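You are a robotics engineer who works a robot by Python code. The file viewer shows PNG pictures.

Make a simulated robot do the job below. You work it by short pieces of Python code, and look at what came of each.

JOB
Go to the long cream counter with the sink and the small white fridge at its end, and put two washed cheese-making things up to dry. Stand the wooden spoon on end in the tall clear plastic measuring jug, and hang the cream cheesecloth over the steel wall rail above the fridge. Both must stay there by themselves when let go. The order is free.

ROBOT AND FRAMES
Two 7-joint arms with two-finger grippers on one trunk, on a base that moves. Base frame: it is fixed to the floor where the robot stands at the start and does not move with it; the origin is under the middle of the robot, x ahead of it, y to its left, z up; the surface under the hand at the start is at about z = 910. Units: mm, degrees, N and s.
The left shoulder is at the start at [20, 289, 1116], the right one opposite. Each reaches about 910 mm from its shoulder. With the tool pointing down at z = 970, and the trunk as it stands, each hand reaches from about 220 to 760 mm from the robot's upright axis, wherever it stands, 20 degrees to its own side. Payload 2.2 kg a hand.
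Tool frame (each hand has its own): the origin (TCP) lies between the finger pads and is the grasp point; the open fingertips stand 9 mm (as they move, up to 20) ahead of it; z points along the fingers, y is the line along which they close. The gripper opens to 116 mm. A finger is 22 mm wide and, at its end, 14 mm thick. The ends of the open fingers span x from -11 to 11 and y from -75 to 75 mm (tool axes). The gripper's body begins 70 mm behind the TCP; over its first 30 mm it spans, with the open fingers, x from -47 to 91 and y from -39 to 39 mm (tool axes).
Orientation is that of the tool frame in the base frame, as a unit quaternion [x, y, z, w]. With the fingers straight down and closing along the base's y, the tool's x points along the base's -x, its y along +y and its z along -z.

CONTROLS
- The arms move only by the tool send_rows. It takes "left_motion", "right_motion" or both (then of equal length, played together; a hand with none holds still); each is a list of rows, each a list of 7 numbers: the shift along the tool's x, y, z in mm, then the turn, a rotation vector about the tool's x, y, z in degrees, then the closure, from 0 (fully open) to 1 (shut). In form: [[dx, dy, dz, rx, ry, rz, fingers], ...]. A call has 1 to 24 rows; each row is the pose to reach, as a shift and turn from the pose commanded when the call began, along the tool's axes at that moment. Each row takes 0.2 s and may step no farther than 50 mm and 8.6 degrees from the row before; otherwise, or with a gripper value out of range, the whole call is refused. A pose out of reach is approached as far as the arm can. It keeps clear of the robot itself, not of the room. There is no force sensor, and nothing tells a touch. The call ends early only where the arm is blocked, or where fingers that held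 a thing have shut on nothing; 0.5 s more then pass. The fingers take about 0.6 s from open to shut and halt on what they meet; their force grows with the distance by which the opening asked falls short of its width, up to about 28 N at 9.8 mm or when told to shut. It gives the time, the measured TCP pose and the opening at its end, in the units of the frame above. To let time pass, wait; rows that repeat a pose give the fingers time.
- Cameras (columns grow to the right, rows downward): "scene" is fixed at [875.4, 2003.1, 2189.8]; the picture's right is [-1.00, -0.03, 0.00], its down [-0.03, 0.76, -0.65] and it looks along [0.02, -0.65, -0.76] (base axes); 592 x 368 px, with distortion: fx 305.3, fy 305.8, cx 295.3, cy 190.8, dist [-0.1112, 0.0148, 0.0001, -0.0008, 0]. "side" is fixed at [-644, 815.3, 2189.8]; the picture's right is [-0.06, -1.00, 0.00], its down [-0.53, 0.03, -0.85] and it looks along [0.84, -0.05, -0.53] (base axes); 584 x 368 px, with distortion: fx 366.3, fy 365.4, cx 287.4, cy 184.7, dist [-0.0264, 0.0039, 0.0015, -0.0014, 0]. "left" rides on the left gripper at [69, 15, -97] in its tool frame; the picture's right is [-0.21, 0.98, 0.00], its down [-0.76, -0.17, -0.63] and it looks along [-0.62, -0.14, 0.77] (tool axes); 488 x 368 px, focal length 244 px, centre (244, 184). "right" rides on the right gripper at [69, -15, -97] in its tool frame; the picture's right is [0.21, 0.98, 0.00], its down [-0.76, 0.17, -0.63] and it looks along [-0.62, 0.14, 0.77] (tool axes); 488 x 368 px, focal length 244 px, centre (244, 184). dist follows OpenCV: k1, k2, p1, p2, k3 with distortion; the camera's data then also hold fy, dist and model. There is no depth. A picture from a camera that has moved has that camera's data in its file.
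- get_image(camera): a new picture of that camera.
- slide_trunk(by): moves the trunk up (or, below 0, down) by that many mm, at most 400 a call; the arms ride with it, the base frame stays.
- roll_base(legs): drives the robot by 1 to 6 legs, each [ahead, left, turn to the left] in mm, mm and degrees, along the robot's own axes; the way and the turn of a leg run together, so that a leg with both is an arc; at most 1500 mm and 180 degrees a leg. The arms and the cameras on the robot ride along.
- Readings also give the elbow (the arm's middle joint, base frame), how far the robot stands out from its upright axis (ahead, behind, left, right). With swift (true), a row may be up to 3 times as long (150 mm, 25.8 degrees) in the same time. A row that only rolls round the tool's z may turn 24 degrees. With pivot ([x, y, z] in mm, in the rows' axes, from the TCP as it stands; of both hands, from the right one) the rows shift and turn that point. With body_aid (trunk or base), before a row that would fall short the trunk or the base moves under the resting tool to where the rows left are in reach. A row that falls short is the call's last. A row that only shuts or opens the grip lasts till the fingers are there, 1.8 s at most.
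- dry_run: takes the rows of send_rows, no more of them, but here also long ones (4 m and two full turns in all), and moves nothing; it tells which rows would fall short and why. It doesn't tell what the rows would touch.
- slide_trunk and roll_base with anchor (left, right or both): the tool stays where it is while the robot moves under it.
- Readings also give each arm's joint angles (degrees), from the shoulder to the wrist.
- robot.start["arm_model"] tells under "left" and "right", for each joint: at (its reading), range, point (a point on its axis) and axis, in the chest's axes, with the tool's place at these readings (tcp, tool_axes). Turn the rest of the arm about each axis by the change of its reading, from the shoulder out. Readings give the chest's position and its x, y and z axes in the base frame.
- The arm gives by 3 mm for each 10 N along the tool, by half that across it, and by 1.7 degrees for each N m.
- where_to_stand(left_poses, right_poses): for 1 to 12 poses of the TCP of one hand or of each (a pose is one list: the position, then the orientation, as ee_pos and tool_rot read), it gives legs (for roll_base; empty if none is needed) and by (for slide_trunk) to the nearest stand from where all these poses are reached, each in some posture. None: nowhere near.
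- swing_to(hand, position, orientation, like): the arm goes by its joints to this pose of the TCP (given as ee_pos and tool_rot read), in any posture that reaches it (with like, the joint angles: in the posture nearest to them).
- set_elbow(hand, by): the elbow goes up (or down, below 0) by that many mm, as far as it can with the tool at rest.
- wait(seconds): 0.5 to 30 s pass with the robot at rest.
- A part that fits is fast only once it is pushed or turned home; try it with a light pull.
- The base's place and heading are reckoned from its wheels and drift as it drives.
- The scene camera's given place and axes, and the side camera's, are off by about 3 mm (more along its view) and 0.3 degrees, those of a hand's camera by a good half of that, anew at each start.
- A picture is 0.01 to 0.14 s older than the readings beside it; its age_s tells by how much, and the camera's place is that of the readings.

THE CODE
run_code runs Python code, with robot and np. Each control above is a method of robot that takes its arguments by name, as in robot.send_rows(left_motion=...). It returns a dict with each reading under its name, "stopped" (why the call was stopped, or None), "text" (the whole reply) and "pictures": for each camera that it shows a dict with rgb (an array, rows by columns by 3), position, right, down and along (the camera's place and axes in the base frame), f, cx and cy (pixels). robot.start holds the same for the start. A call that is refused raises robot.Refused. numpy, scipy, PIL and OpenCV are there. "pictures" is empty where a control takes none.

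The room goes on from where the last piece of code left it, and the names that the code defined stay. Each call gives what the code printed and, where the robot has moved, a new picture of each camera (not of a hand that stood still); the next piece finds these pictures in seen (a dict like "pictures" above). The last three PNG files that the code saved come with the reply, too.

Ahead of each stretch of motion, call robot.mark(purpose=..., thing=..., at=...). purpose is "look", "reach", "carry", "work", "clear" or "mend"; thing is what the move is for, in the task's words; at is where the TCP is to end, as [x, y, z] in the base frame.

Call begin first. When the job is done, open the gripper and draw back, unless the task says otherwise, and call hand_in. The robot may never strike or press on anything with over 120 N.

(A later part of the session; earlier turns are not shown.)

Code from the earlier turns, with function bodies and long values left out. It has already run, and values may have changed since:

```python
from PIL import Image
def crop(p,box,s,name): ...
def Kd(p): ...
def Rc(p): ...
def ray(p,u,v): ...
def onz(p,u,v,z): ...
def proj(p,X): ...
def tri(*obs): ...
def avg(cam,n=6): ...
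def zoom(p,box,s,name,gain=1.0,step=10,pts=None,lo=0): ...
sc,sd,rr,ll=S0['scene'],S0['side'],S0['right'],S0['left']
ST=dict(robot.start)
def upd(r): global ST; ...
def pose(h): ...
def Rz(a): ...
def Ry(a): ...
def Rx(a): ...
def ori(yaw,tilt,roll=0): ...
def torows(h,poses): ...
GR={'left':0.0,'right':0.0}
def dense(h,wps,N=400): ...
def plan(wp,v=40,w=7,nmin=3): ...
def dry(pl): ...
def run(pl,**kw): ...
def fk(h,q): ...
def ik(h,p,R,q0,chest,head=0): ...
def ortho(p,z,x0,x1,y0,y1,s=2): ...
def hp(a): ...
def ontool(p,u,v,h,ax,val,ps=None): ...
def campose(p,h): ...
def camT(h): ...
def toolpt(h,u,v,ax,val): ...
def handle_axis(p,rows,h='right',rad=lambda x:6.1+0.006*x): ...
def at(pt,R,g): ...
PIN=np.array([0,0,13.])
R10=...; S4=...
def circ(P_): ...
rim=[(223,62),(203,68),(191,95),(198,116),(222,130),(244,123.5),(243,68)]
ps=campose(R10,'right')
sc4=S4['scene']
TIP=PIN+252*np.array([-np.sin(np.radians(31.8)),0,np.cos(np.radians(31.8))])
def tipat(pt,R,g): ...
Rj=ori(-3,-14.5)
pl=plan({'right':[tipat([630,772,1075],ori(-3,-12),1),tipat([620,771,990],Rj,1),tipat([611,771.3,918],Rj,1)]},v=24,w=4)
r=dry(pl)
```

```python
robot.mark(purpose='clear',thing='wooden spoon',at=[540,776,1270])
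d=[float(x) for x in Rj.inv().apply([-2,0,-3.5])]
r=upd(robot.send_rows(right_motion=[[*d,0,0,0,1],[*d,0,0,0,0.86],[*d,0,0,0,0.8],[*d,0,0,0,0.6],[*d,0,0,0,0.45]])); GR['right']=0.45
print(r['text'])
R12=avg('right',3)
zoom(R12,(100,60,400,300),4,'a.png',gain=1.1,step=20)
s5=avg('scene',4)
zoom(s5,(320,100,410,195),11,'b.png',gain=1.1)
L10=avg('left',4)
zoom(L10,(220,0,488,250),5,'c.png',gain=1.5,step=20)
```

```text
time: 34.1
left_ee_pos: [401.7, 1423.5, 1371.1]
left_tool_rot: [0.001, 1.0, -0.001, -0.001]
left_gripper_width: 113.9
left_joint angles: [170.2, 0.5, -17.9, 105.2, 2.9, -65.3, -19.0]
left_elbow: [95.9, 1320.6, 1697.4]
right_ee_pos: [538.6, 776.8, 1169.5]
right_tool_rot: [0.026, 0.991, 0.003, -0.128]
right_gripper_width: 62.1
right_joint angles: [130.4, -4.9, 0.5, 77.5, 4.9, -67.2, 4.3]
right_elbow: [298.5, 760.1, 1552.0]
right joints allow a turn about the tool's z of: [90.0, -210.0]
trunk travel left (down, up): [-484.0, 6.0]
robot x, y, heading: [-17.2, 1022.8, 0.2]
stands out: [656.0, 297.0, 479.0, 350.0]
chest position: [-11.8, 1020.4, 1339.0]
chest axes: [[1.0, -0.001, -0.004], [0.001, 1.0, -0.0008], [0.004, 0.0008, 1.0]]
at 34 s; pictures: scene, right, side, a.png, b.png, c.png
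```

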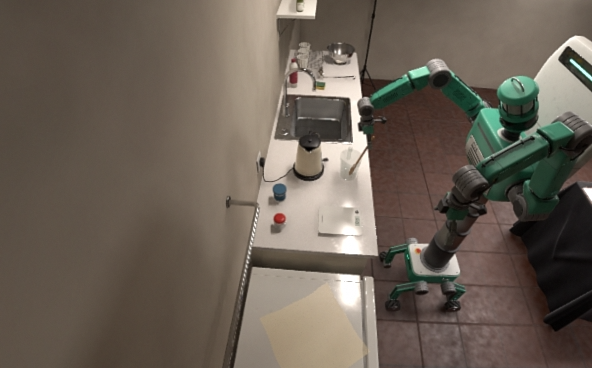

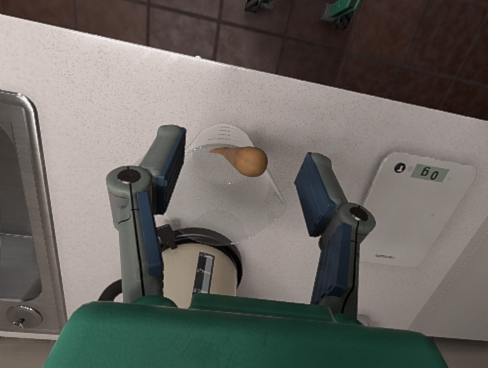

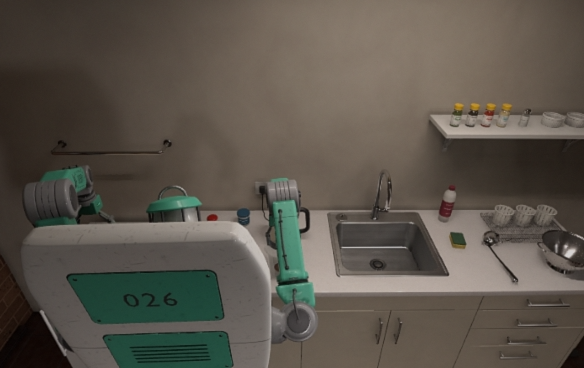

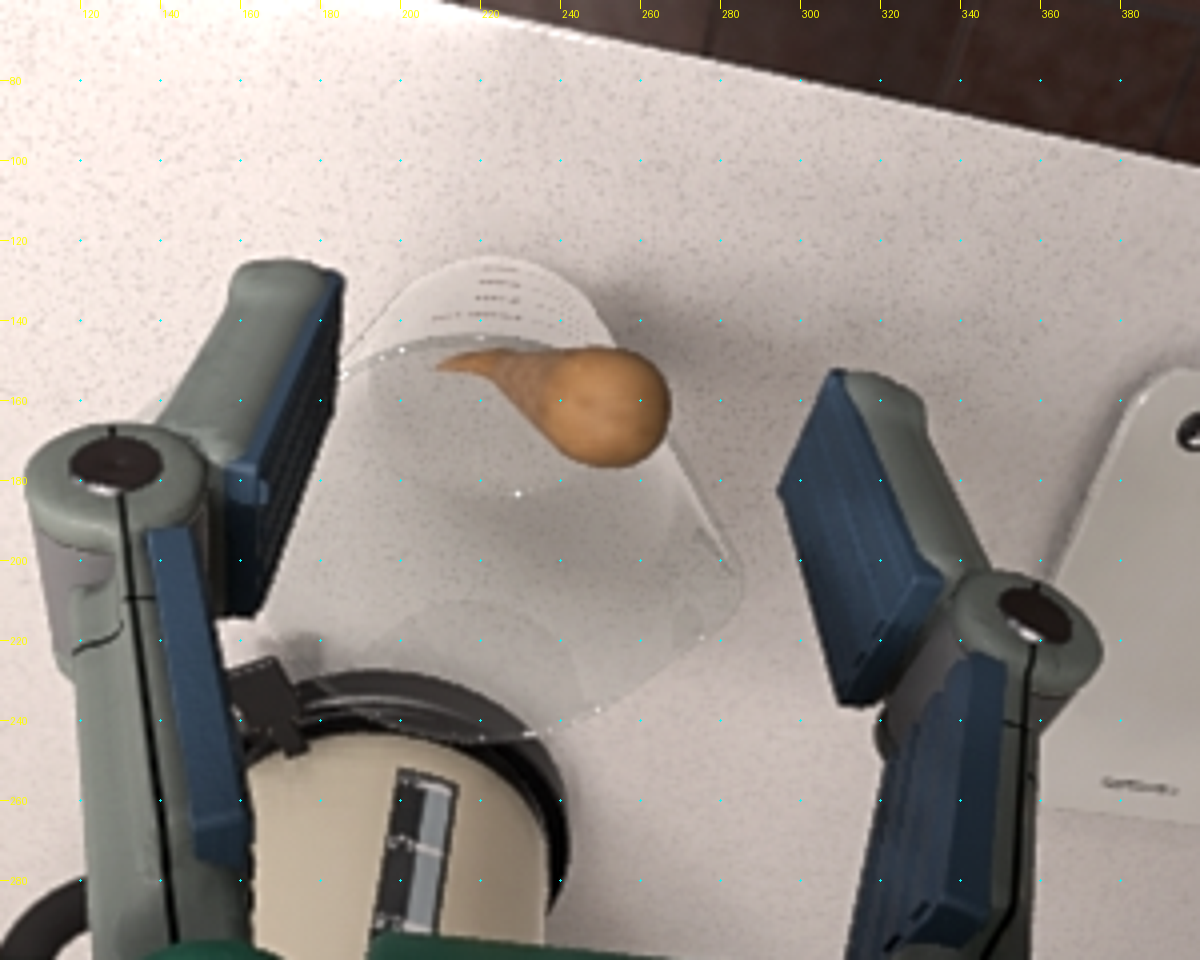

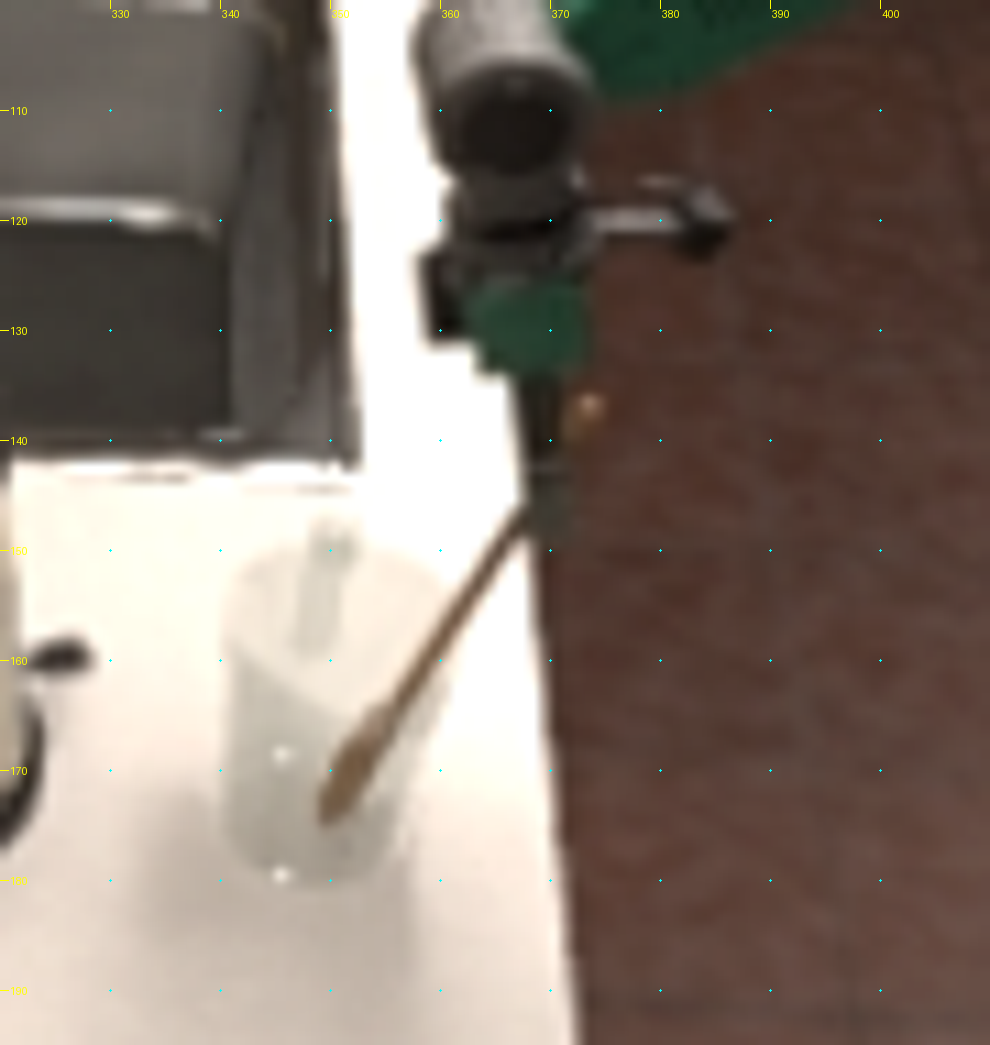

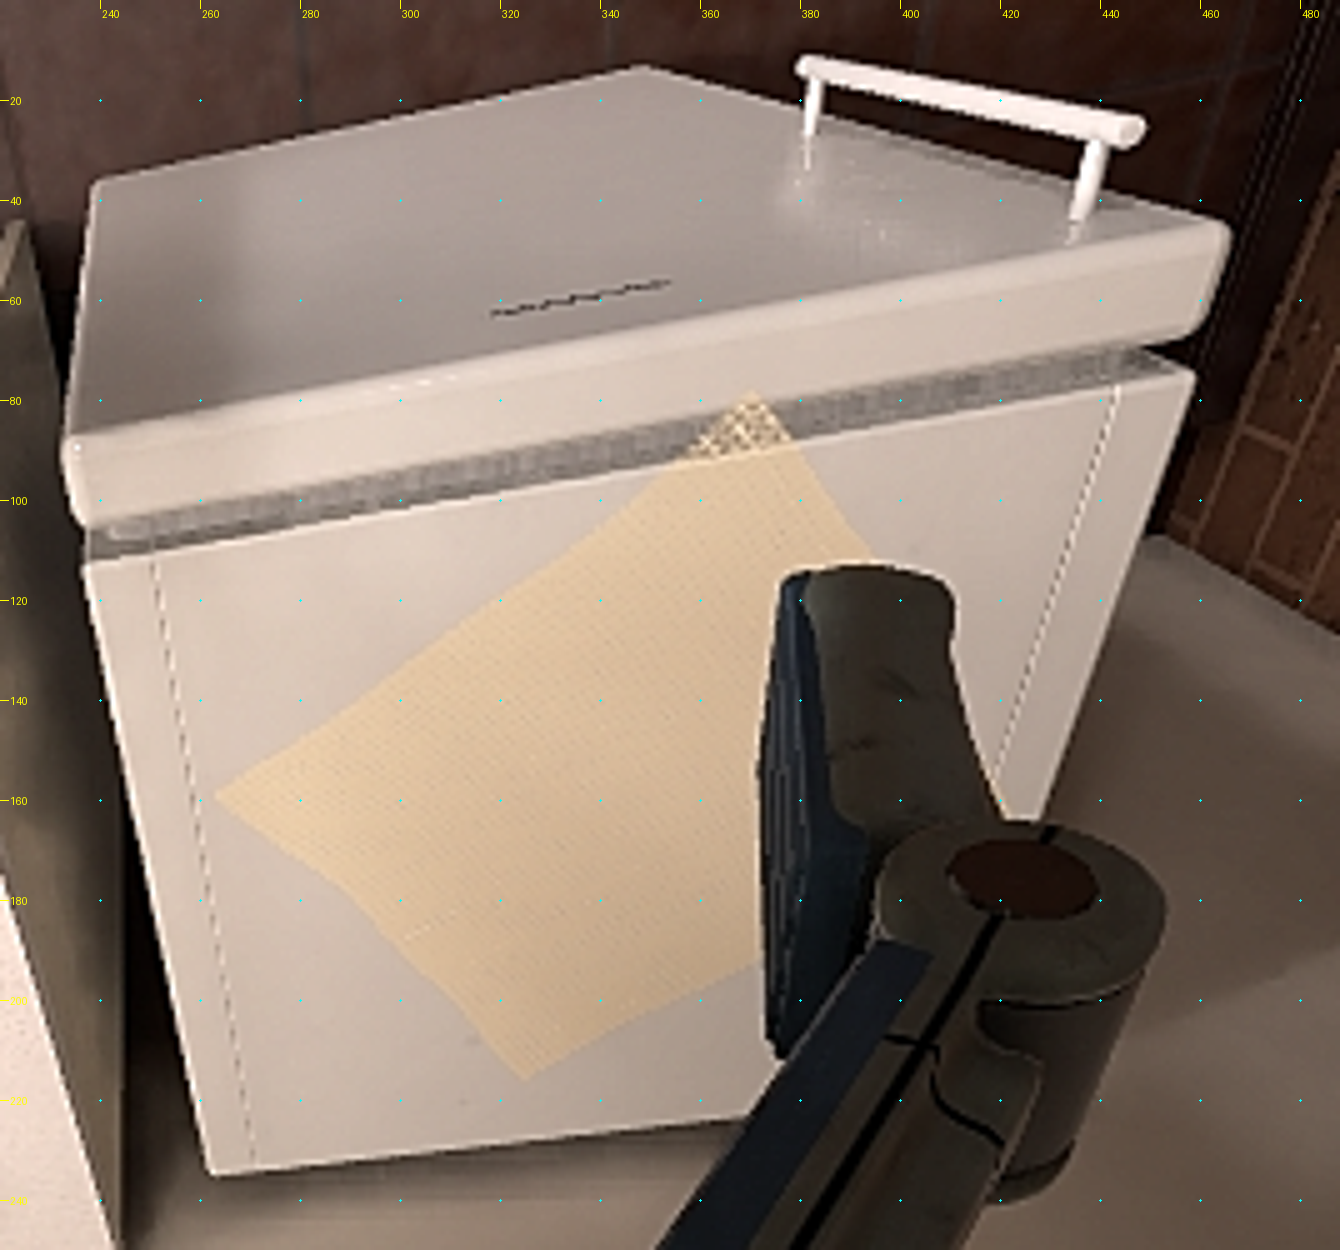

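```python
pl=plan({'right':[([540,776,1235],ori(-3,-9),0.42),([545,800,1290],ori(-12,0),0.4)]},v=30,w=5); r=dry(pl)
if 'short' not in r['text']: run(pl)
print('B',tri((L10,262.5,159),(sc,327.5,282)),tri((L10,262.5,159),(R10,432.5,150)))
print('A',tri((L10,325,216),(sc,259.8,318)),tri((L10,325,216),(R10,425.5,220.5)))
print('fridge back right',tri((L10,262,235),(R10,357,224)))
for z in (845,):
    print('B,A,C',onz(L10,262.5,159,z),onz(L10,325,216,z),onz(L10,371,77.5,z))
    print('body',onz(L10,236.5,112.5,z),onz(L10,459,74,z),onz(L10,262,235,z))
    print('door front',onz(L10,234,87,z-10),onz(L10,462,44,z-10))
print('door bottom',onz(L10,238.5,36.5,50),onz(L10,348,13,50))
s6=avg('scene',4)
ctr=np.array([-14,1021,0])
zoom(s6,(365,230,480,325),10,'a.png',gain=2,pts=[ctr+[x,y,z] for x in(-275,-220,220,275) for y in (190,-190) for z in (55,)])
zoom(s6,(320,90,410,195),10,'b.png',gain=1.1)
```

```text
7 rows: every row is in reach
time: 36.1
left_ee_pos: [401.7, 1423.8, 1371.0]
left_tool_rot: [0.001, 1.0, -0.001, -0.001]
left_gripper_width: 113.9
left_joint angles: [170.2, 0.5, -17.9, 105.1, 2.9, -65.3, -18.9]
left_elbow: [95.9, 1321.2, 1692.6]
right_ee_pos: [544.9, 799.1, 1290.6]
right_tool_rot: [0.106, 0.994, -0.003, 0.002]
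right_gripper_width: 68.0
right_joint angles: [147.1, -9.2, 0.1, 83.9, 8.2, -62.6, 13.4]
right_elbow: [225.4, 787.0, 1627.0]
right joints allow a turn about the tool's z of: [40.0, -230.0]
trunk travel left (down, up): [-484.0, 6.0]
robot x, y, heading: [-17.3, 1022.8, 0.2]
stands out: [610.0, 298.0, 480.0, 353.0]
chest position: [-11.5, 1020.8, 1338.5]
chest axes: [[1.0, -0.001, -0.0037], [0.001, 1.0, -0.001], [0.0037, 0.001, 1.0]]
B (array([ 745.5, 1404.8,  840.7]), [2.3, 2.3]) (array([ 743.3, 1403.6,  849.3]), [1.8, 1.8])
A (array([1043.3, 1585.7,  842.3]), [0.6, 0.6]) (array([1035.5, 1584.6,  848.8]), [0.1, 0.1])
fridge back right (array([1104.5, 1339.9,  841.1]), [1.3, 1.3])
B,A,C [ 744.13 1403.1   845.  ] [1039.72 1585.47  845.  ] [ 568.26 1699.95  845.  ]
body [ 584.14 1360.47  845.  ] [ 605.32 1905.38  845.  ] [1097.57 1340.53  845.  ]
door front [ 521.55 1368.81  835.  ] [ 540.57 1898.54  835.  ]
door bottom [ 520.88 1364.44   50.  ] [ 539.1  1896.24   50.  ]
at 36 s; pictures: scene, right, side, a.png, b.png
```

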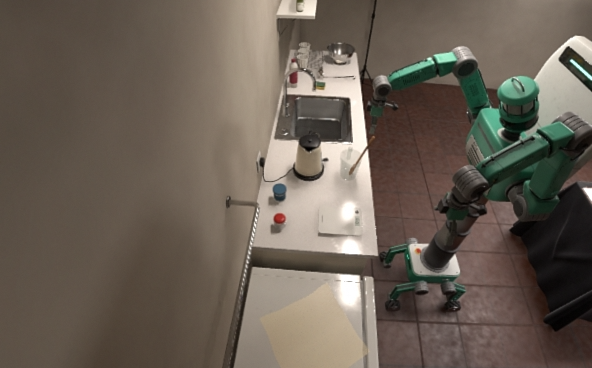

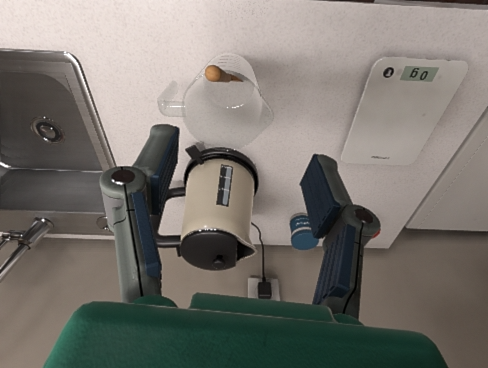

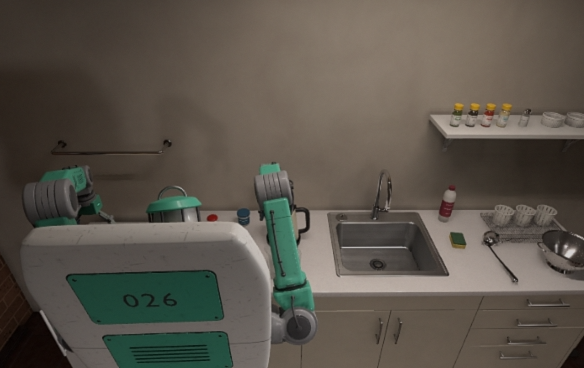

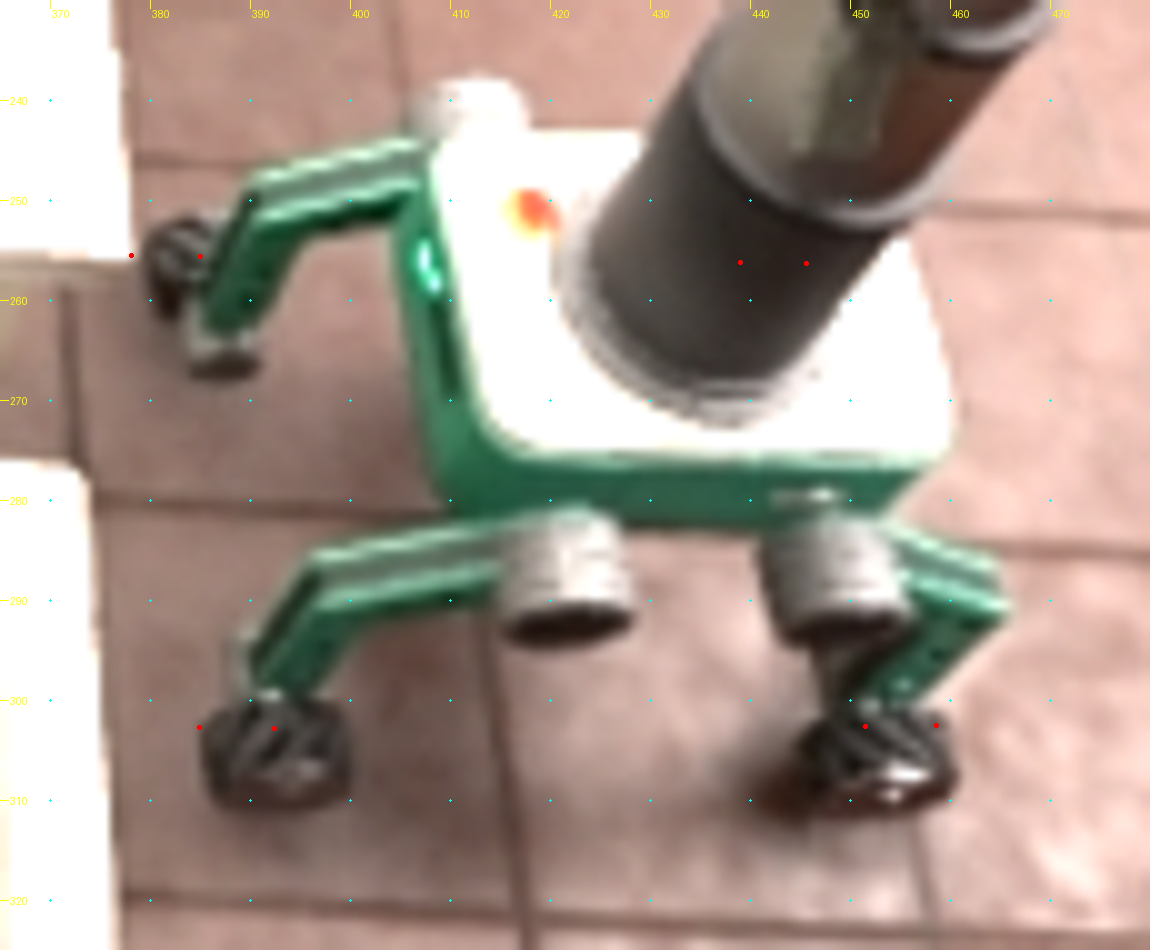

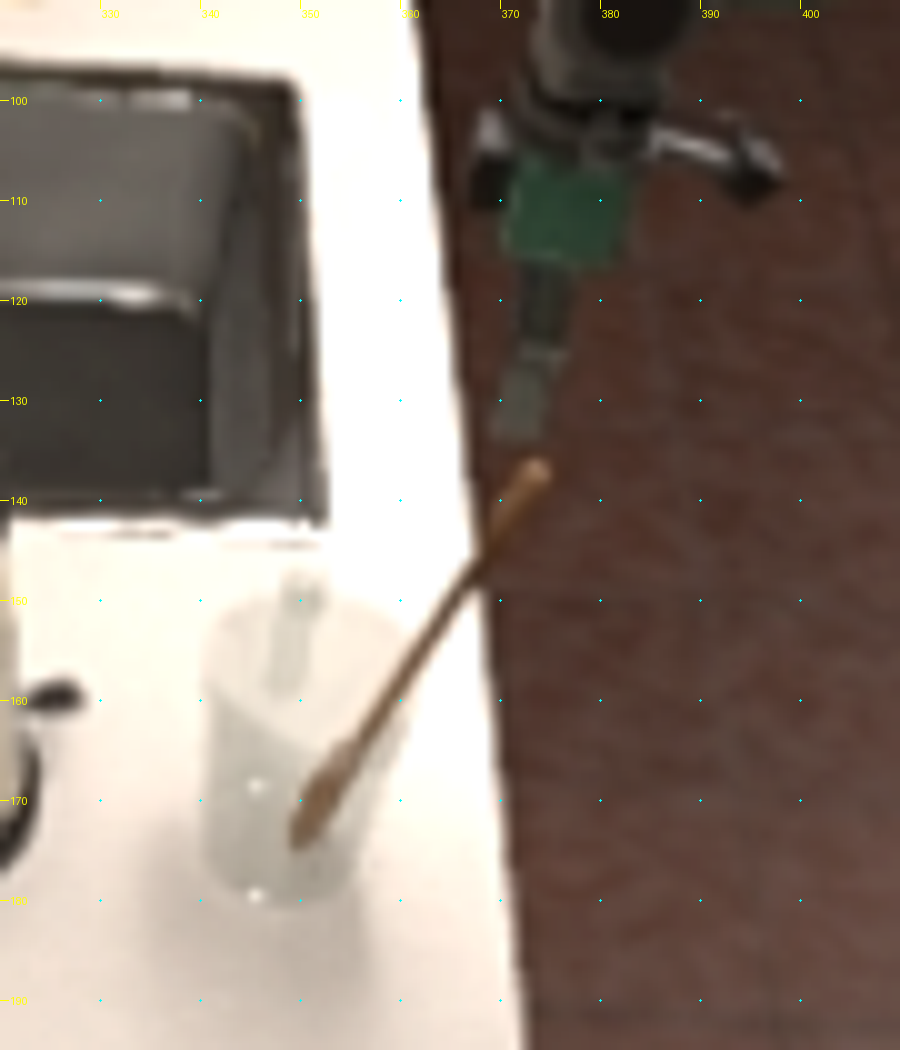

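```python
robot.mark(purpose='reach',thing='cream cheesecloth',at=[805,1475,862])
r=upd(robot.roll_base(legs=[[222,640,-3.5]])); print(r['text'],r['stopped'])
R13=avg('right',4); L13=avg('left',4); s7=avg('scene',4)
zoom(R13,(0,0,488,368),3,'a.png',gain=1.3,step=20)
zoom(L13,(0,0,488,368),3,'b.png',gain=1.3,step=20)
```

```text
time: 40.0
left_ee_pos: [655.7, 2035.3, 1374.2]
left_tool_rot: [0.023, 1.0, 0.001, -0.002]
left_gripper_width: 113.9
left_joint angles: [170.3, 0.1, -17.6, 105.3, 3.1, -65.4, -18.7]
left_elbow: [341.9, 1948.0, 1694.9]
right_ee_pos: [768.8, 1407.7, 1290.8]
right_tool_rot: [0.127, 0.992, 0.0, 0.002]
right_gripper_width: 68.0
right_joint angles: [147.1, -8.7, 0.0, 84.2, 8.2, -62.5, 13.1]
right_elbow: [449.3, 1408.4, 1625.6]
trunk travel left (down, up): [-484.0, 6.0]
robot x, y, heading: [220.7, 1651.2, -2.7]
stands out: [609.0, 299.0, 475.0, 353.0]
chest position: [223.7, 1654.2, 1340.4]
chest axes: [[0.999, -0.0447, -0.0033], [0.0447, 0.999, -0.0002], [0.0033, 0.0001, 1.0]] None
at 40 s; pictures: scene, right, left, side, a.png, b.png
```

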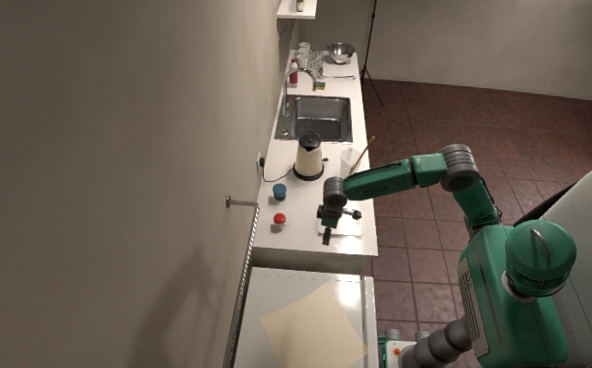

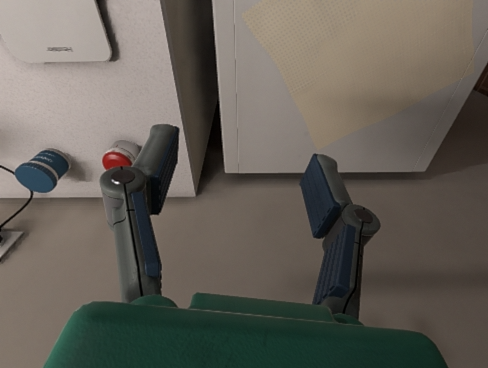

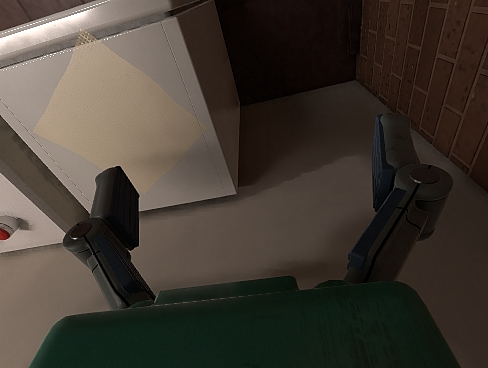

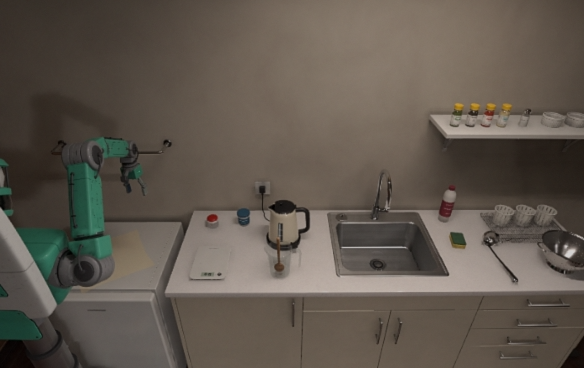

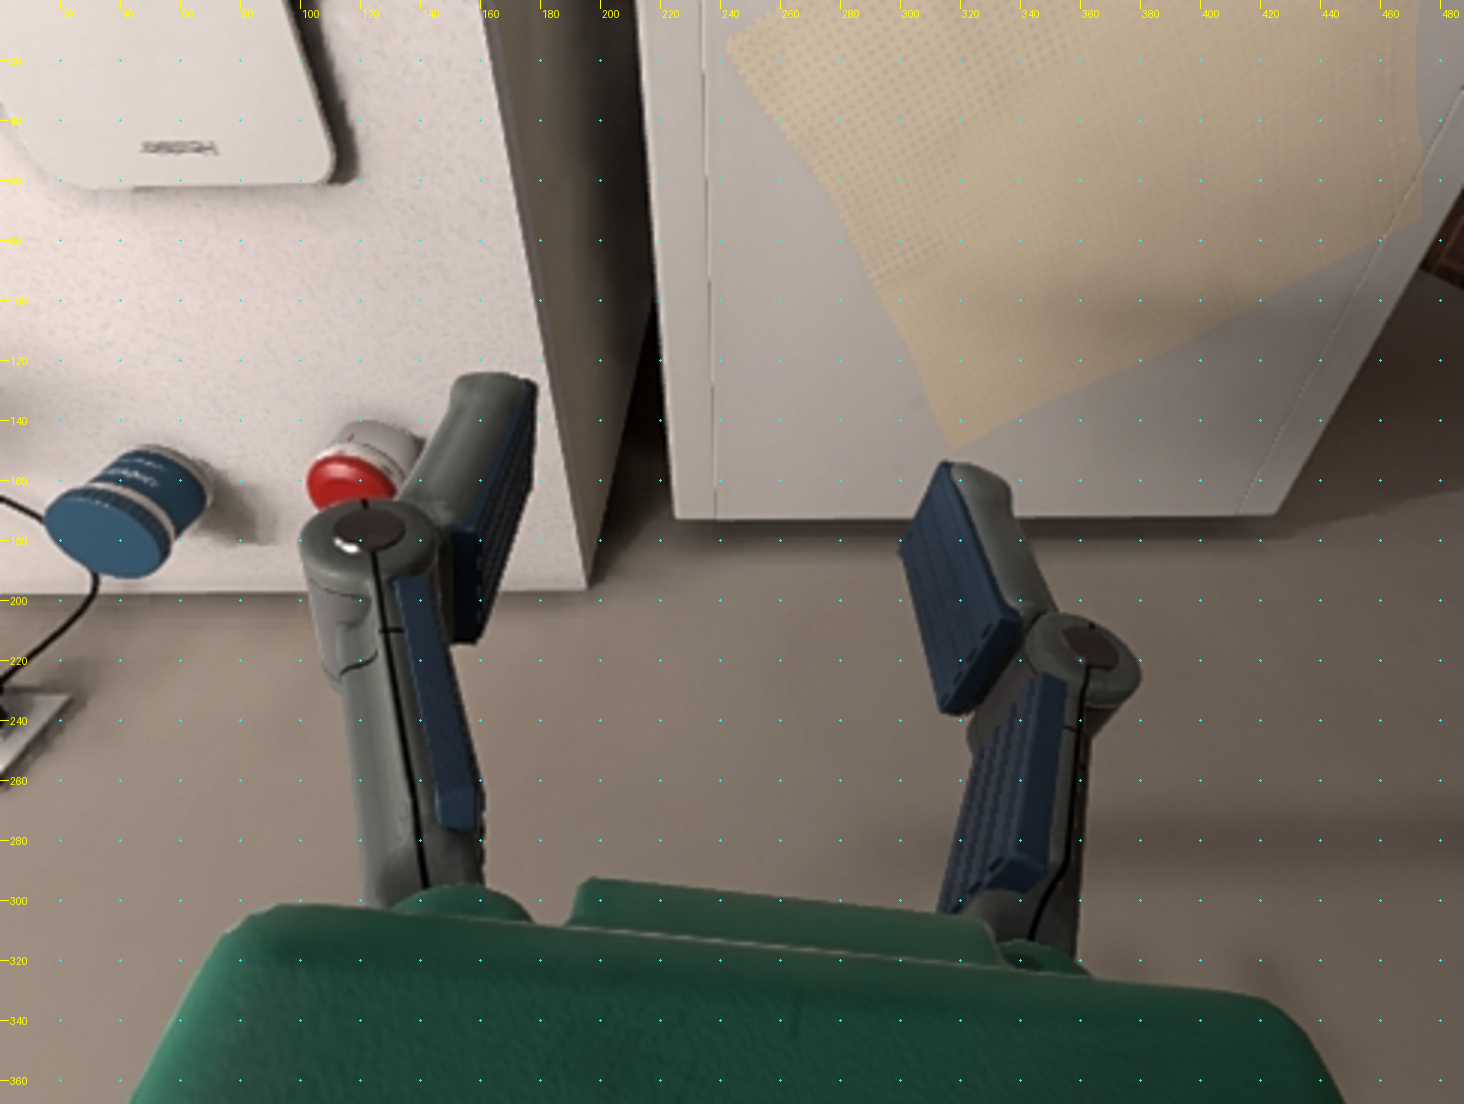

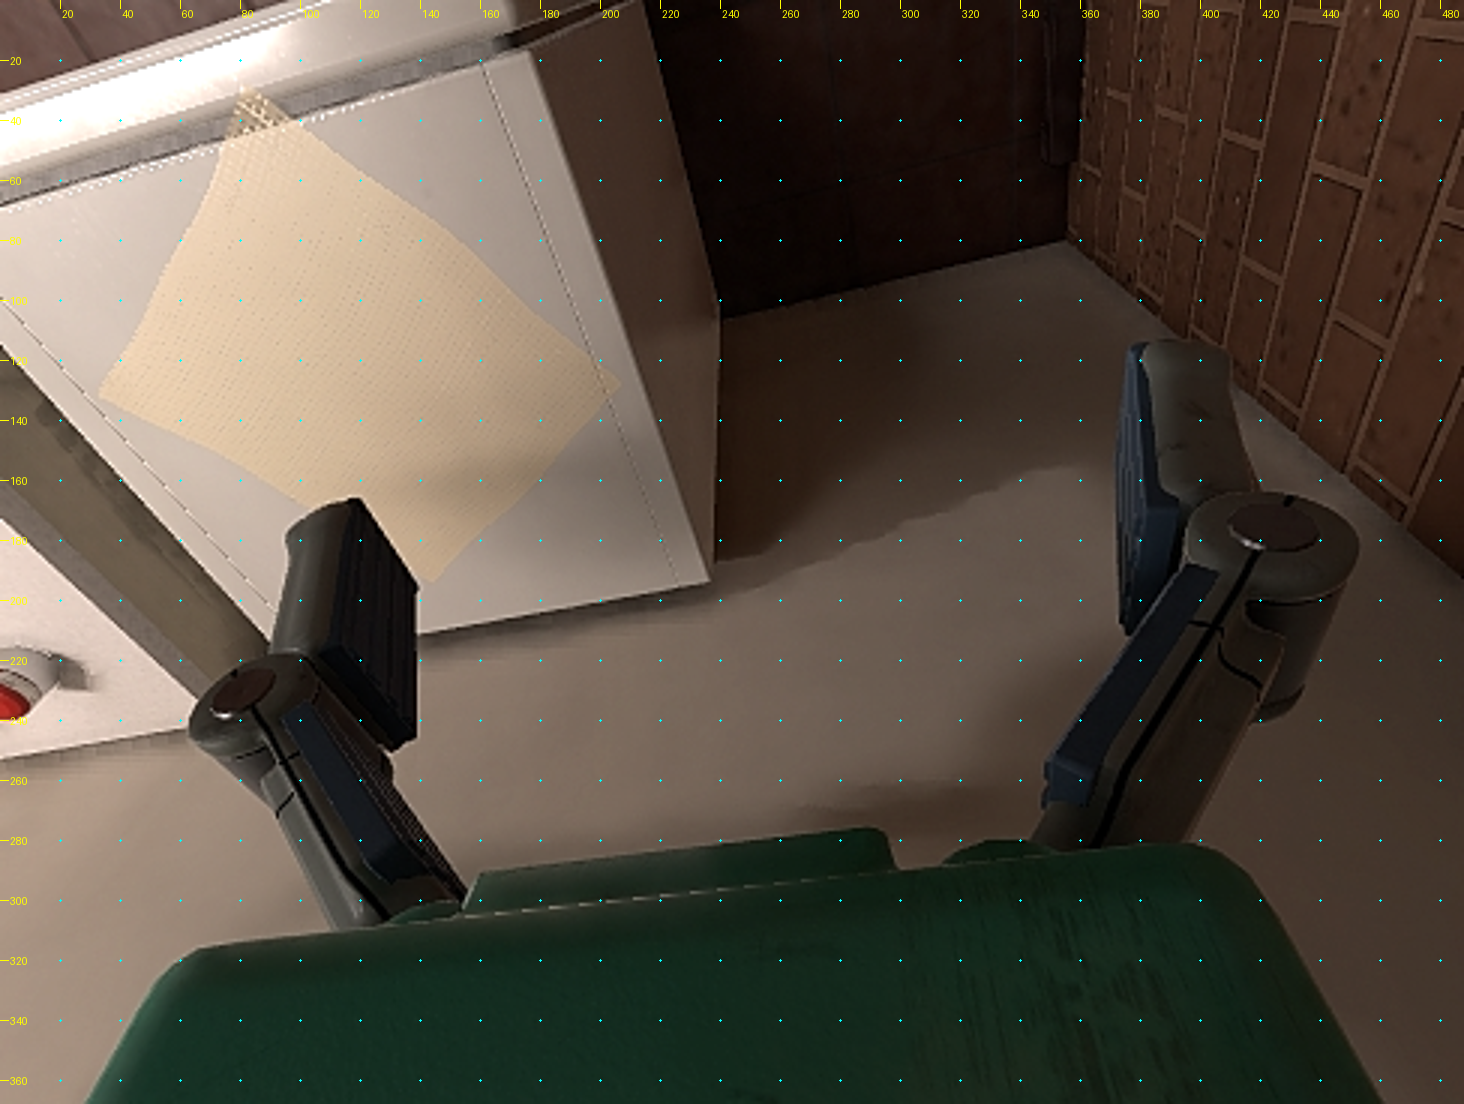

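```python
print('B',tri((R13,241,14),(L13,32.5,132)))
print('A',tri((R13,317.5,150.5),(L13,143.5,194.5)))
print('D',tri((R13,473.5,72),(L13,207.5,127.5)))
print('fridge BL',tri((R13,425,171),(L13,236.5,193.5)))
zf=846
print('C',onz(L13,81,27.5,zf),'fridge BR',onz(R13,225,172.7,zf),'FL',onz(L13,176.5,17,zf),'counter back',onz(R13,195.5,196,910))
print('door front',onz(L13,0,33,836),onz(L13,95,0,836))
ims=[ortho(p,zf,500,1150,1320,1940,1.3) for p in (R13,L13)]
A_,B_,C_,D_=[onz(L13,*a,zf) for a in [(143.5,194.5),(32.5,132),(81,27.5),(207.5,127.5)]]
print(A_,B_,C_,D_,[np.linalg.norm(a-b) for a,b in((A_,B_),(B_,C_),(C_,D_),(D_,A_))])
Image.fromarray(np.clip(np.hstack(ims)*1.4,0,255).astype(np.uint8)).save('a.png')
# where is the right hand in the fixed cameras?
p0,R0=pose('right'); tips=[p0+R0.apply([0,y,14]) for y in(-40,40)]+[R13['position']]
sd7=avg('side',4)
zoom(s7,(300,170,380,260),10,'b.png',pts=tips); zoom(sd7,(100,130,180,210),11,'c.png',gain=2,pts=tips)
```

```text
B (array([ 741.2, 1403.6,  850.1]), [0.6, 0.6])
A (array([1031.8, 1584. ,  852.2]), [2.6, 2.6])
D (array([ 857.2, 1878.8,  848.7]), [2.3, 2.3])
fridge BL (array([1112. , 1888.4,  848.4]), [2.2, 2.2])
C [ 563.86 1695.92  846.  ] fridge BR [1100.27 1342.64  846.  ] FL [ 599.99 1903.49  846.  ] counter back [1125.66 1266.4   910.  ]
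door front [ 525.8  1509.36  836.  ] [ 529.61 1750.37  836.  ]
[1033.03 1580.24  846.  ] [ 741.58 1399.19  846.  ] [ 563.86 1695.92  846.  ] [ 855.93 1878.04  846.  ] [np.float64(343.10795195255315), np.float64(345.87543134062474), np.float64(344.1929682470836), np.float64(346.4822150300884)]
at 40 s; pictures: a.png, b.png, c.png
```

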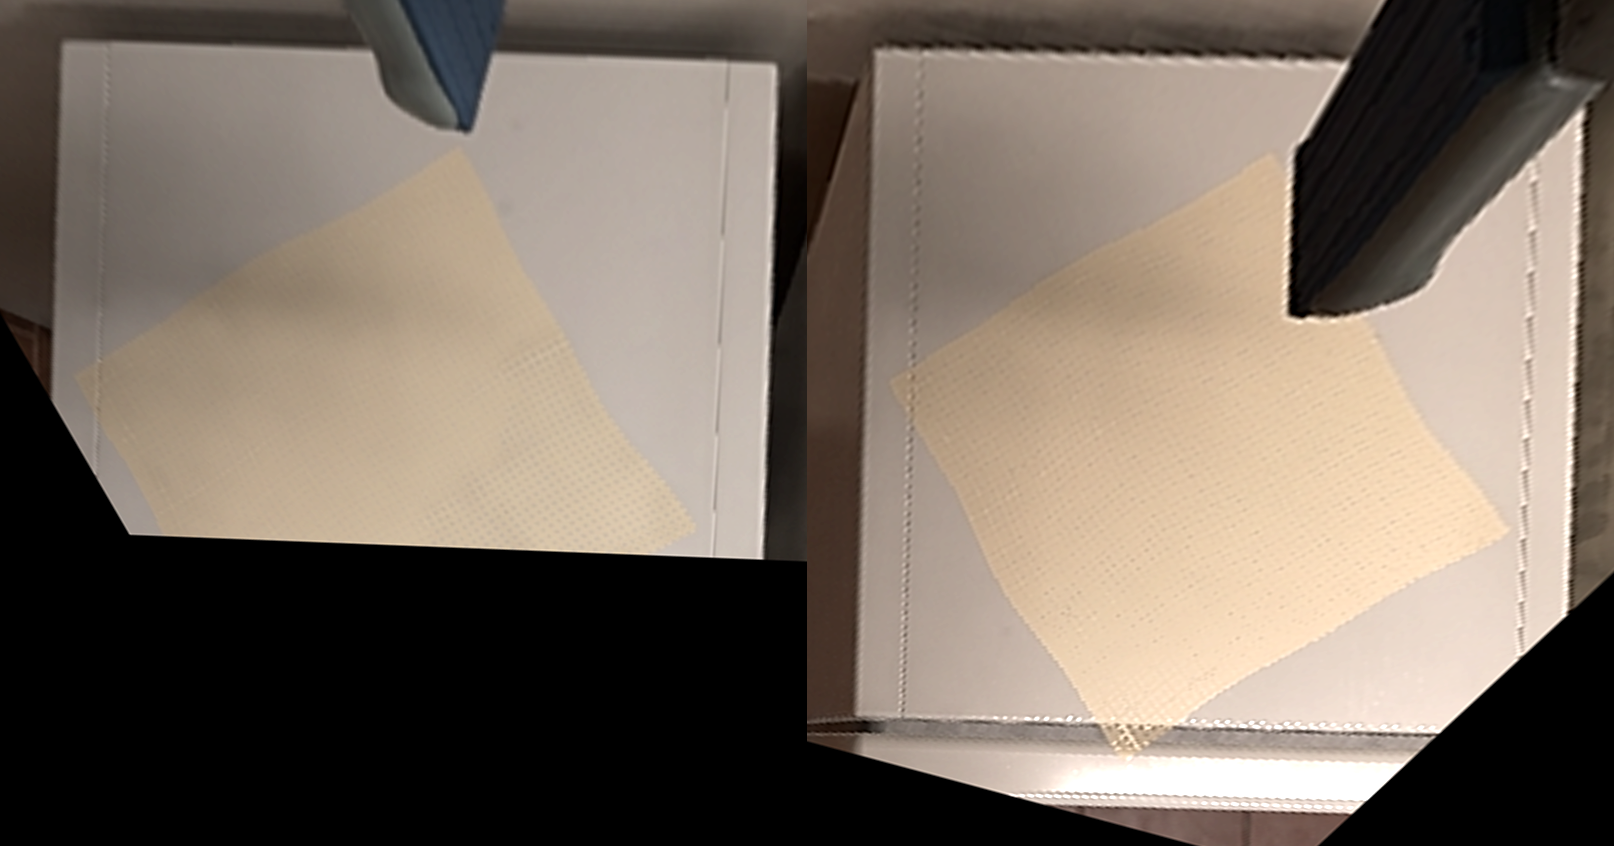

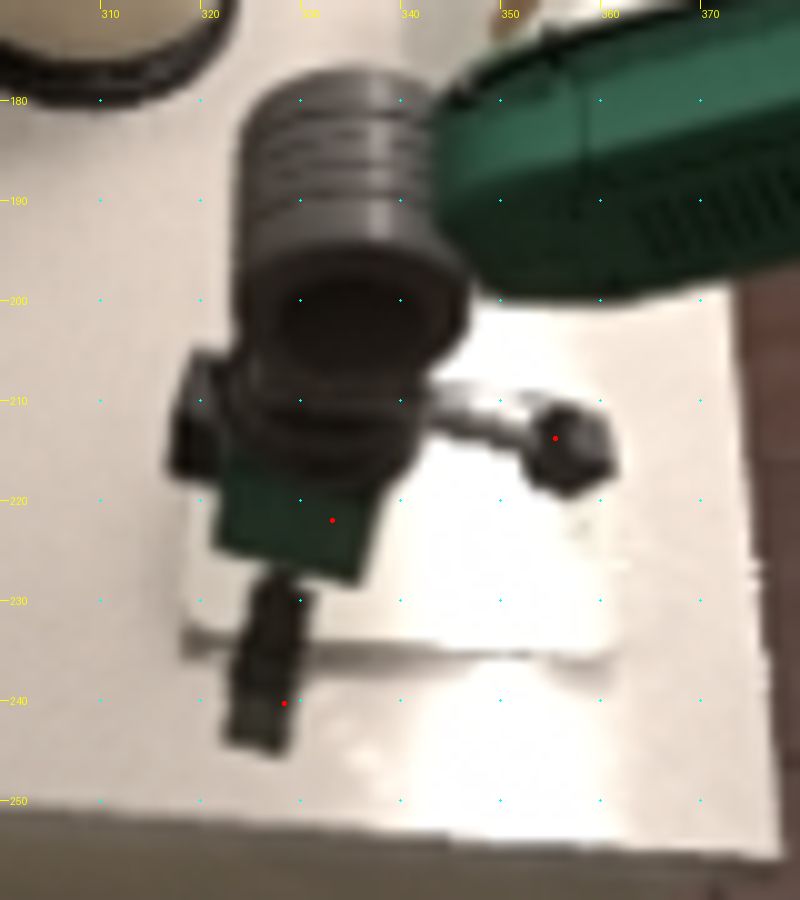

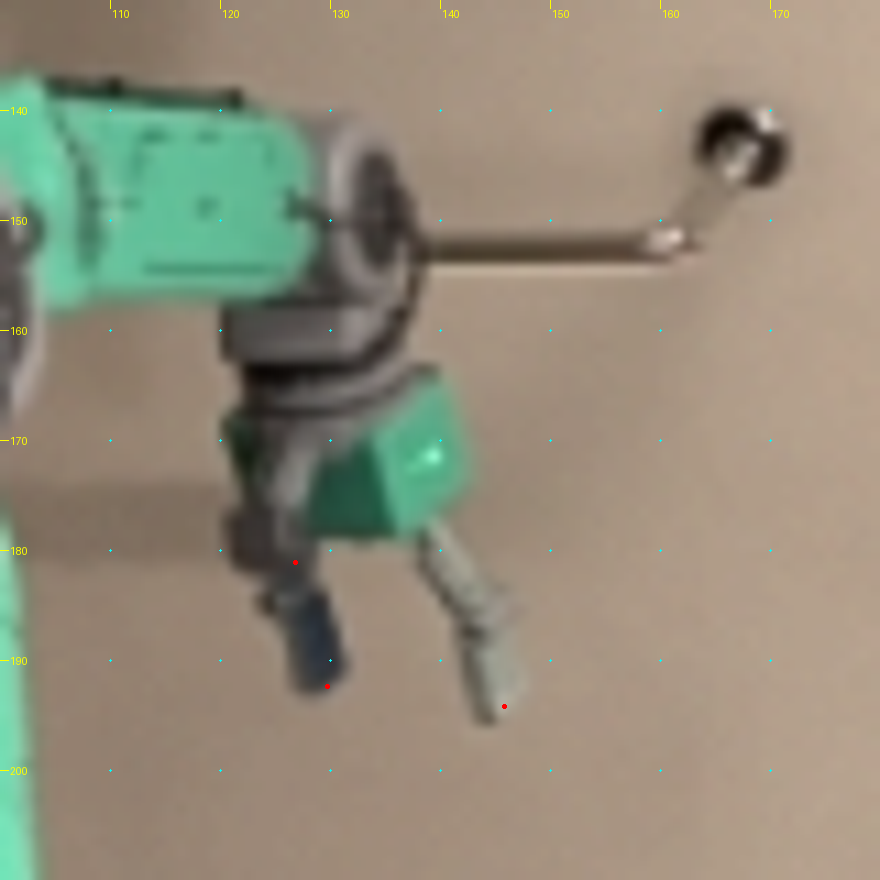

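```python
F=np.array([[746.6,1410.5],[1045.3,1583.6],[579.8,1711],[880,1880],[1106.6,1341],[1137,1887]])
O=np.array([[741.3,1402],[1033,1583],[564,1696],[857,1879],[1100,1342.6],[1112,1888.4]])
a,b=F-F.mean(0),O-O.mean(0); ang=np.degrees(np.arctan2((a[:,0]*b[:,1]-a[:,1]*b[:,0]).sum(),(a*b).sum()))
def f2o(X): return Rz(ang).apply(np.array(X,float)-np.r_[F.mean(0),0])+np.r_[O.mean(0),2]
def o2f(X): return Rz(-ang).apply(np.array(X,float)-np.r_[O.mean(0),2])+np.r_[F.mean(0),0]
railR,railL=f2o([1030.2,1352.4,1347.8]),f2o([1059,1903,1347.8]); print(ang,railR,railL,f2o([1140,1343,1347]),f2o([1168,1900,1347]))
B_=np.array([741.3,1401.5,849]);C_=np.array([564.5,1697.5,849]); e=(C_-B_)/np.linalg.norm(C_-B_); n=np.array([e[1],-e[0],0]); psi=np.degrees(np.arctan2(n[1],n[0]))
c0=(B_+C_)/2+86*n; print(psi,c0)
CP=np.array([0,0,16.])
def two(seq):
    out={'left':[],'right':[]}
    for c,yaw,tilt,hs,g in seq:
        for h,s in(('left',1),('right',-1)):
            R=ori(yaw,tilt,90); out[h].append((np.array(c,float)+Rz(yaw).apply([0,s*hs,0])-R.apply(CP),R,g))
    return out
seq=[(c0+[0,0,60],psi,0,135,.38),(c0,psi,0,135,.38),(c0+70*n+[0,0,250],20,15,133,1),([880,1628,1420],3,55,133,1),([960,1628,1600],-1.7,85,133,1),([1072,1625,1605],-1.7,90,133,1),([1066,1625,1500],-1.7,80,133,1),([1010,1627,1420],-1.7,65,133,1),([975,1628,1330],-1.7,55,133,1)]
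W=two(seq); r=dry(W)
for h in W:
    q=np.array(ST[h+'_joint angles']); P_,R_,_=dense(h,W[h],N=len(seq)*5+1)
    for i in range(1,len(P_)):
        q,er=ik(h,P_[i],R_[i],q,np.array(ST['chest position']),-2.6)
        if i%5==0: print(h,i//5,q.round(),round(er,1))
```

```text
1.8296638569862593 [1024.51 1352.51 1349.8 ] [1035.72 1903.75 1349.8 ] [1134.56 1346.62 1349.  ] [1144.76 1904.23 1349.  ]
30.849757917057133 [ 726.73 1593.6   849.  ]
9 rows: left hand would fall short: row 1 (row 1: the arm would meet the robot's body; short by 58.0 mm and 6.0 degrees; another posture of the arm reaches the last pose; with body_aid the robot looks for a place from which the rows are in reach)
left 1 [114. -23.  13.  97.  -9. -15. -22.] 0.0
left 2 [104. -23.  10.  90. -19. -13. -14.] 0.0
left 3 [137. -12.  19. 104. -36. -26. -14.] 0.0
left 4 [161. -13.  14.  95. -49. -19. -23.] 0.0
left 5 [157. -23.  -6.  77.  26.   3. -92.] 0.6
left 6 [131. -22. -27.  41.  18.  -6. -73.] 0.0
left 7 [133. -23. -18.  54.  16.  -3. -77.] 0.0
left 8 [141. -22.  -8.  70.  14.  -8. -80.] 0.0
left 9 [141. -22.  -4.  79.  14.  -8. -81.] 0.0
right 1 [102. -22. -11.  68.  25. -37.  55.] 0.0
right 2 [ 93. -21. -13.  59.  24. -36.  57.] 0.0
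right 3 [128. -22.  -3.  83.  32. -32.  59.] 0.0
right 4 [159. -22.  -0.  91.  43. -14.  66.] 0.0
right 5 [156. -23.  -5.  75.  38.   3.  75.] 0.0
right 6 [130. -10.  15.  36.  99.  16. -15.] 0.0
right 7 [132. -11.  10.  50.  96.  14.  -4.] 0.0
right 8 [138.  -6.  19.  67. 104.  20. -15.] 0.0
right 9 [137.  -5.  20.  76. 105.  21. -14.] 0.0
at 40 s; pictures: scene, side
```

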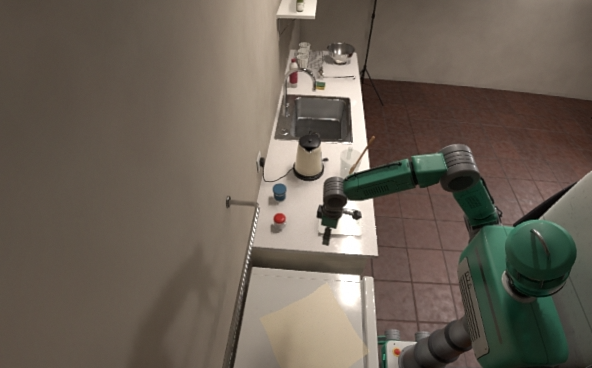

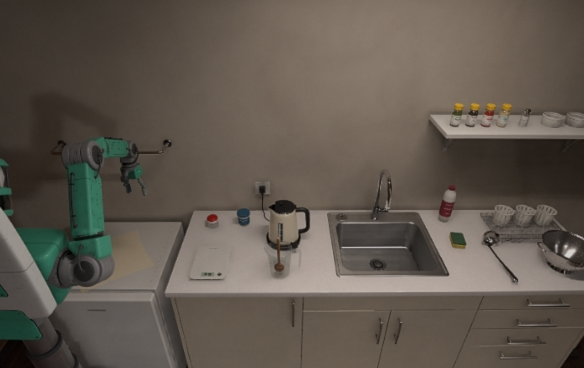

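```python
pl=plan(two([(c0+[0,0,55],psi,0,135,.38)]),v=42,w=6); dry(pl)
dry({'left':pl['left']})
W2={h:pl[h][1::2]+[pl[h][-1]]+W[h][1:] for h in pl}; dry(W2)
```

```text
16 rows: every row is in reach
16 rows: every row is in reach
17 rows: every row is in reach
at 40 s; pictures: scene, side
```

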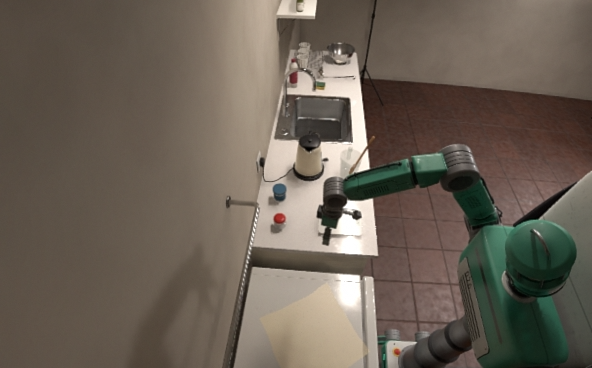

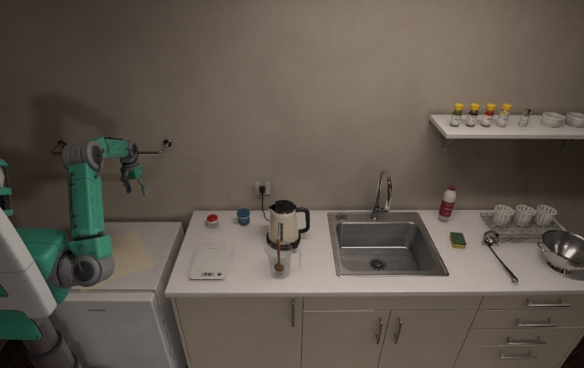

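```python
robot.mark(purpose='reach',thing='cream cheesecloth',at=[796,1478,863])
pl=plan(two([(c0+[0,0,35],psi,0,135,.38)]),v=42,w=6); r=dry(pl)
if 'short' not in r['text']:
    run(pl)
    R14=avg('right',4); L14=avg('left',4); print(campose(R14,'right')[0],campose(L14,'left')[0])
    zoom(R14,(0,0,488,368),3,'a.png',gain=1.2,step=20)
    zoom(L14,(0,0,488,368),3,'b.png',gain=1.2,step=20)
```

```text
16 rows: every row is in reach
time: 45.8
left_ee_pos: [657.8, 1712.8, 901.0]
left_tool_rot: [0.494, 0.869, 0.001, 0.001]
left_gripper_width: 71.5
left_joint angles: [106.5, -10.1, 24.2, 96.2, -63.7, -23.0, 21.6]
left_elbow: [595.1, 1850.8, 1412.2]
right_ee_pos: [797.1, 1479.5, 900.4]
right_tool_rot: [0.494, 0.869, 0.0, -0.002]
right_gripper_width: 71.5
right_joint angles: [100.2, -17.1, -3.0, 66.2, 10.8, -33.9, 64.1]
right_elbow: [576.0, 1454.8, 1370.3]
left joints allow a turn about the tool's z of: [200.0, -110.0]
right joints allow a turn about the tool's z of: [60.0, -270.0]
trunk travel left (down, up): [-484.0, 6.0]
robot x, y, heading: [220.7, 1651.6, -2.7]
stands out: [636.0, 298.0, 355.0, 360.0]
chest position: [225.9, 1654.6, 1340.8]
chest axes: [[0.999, -0.0447, -0.005], [0.0447, 0.999, 0.0002], [0.005, -0.0004, 1.0]]
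[ 795.25 1477.98  898.03] [ 657.27 1712.61  899.41]
at 46 s; pictures: scene, right, left, side, a.png, b.png
```

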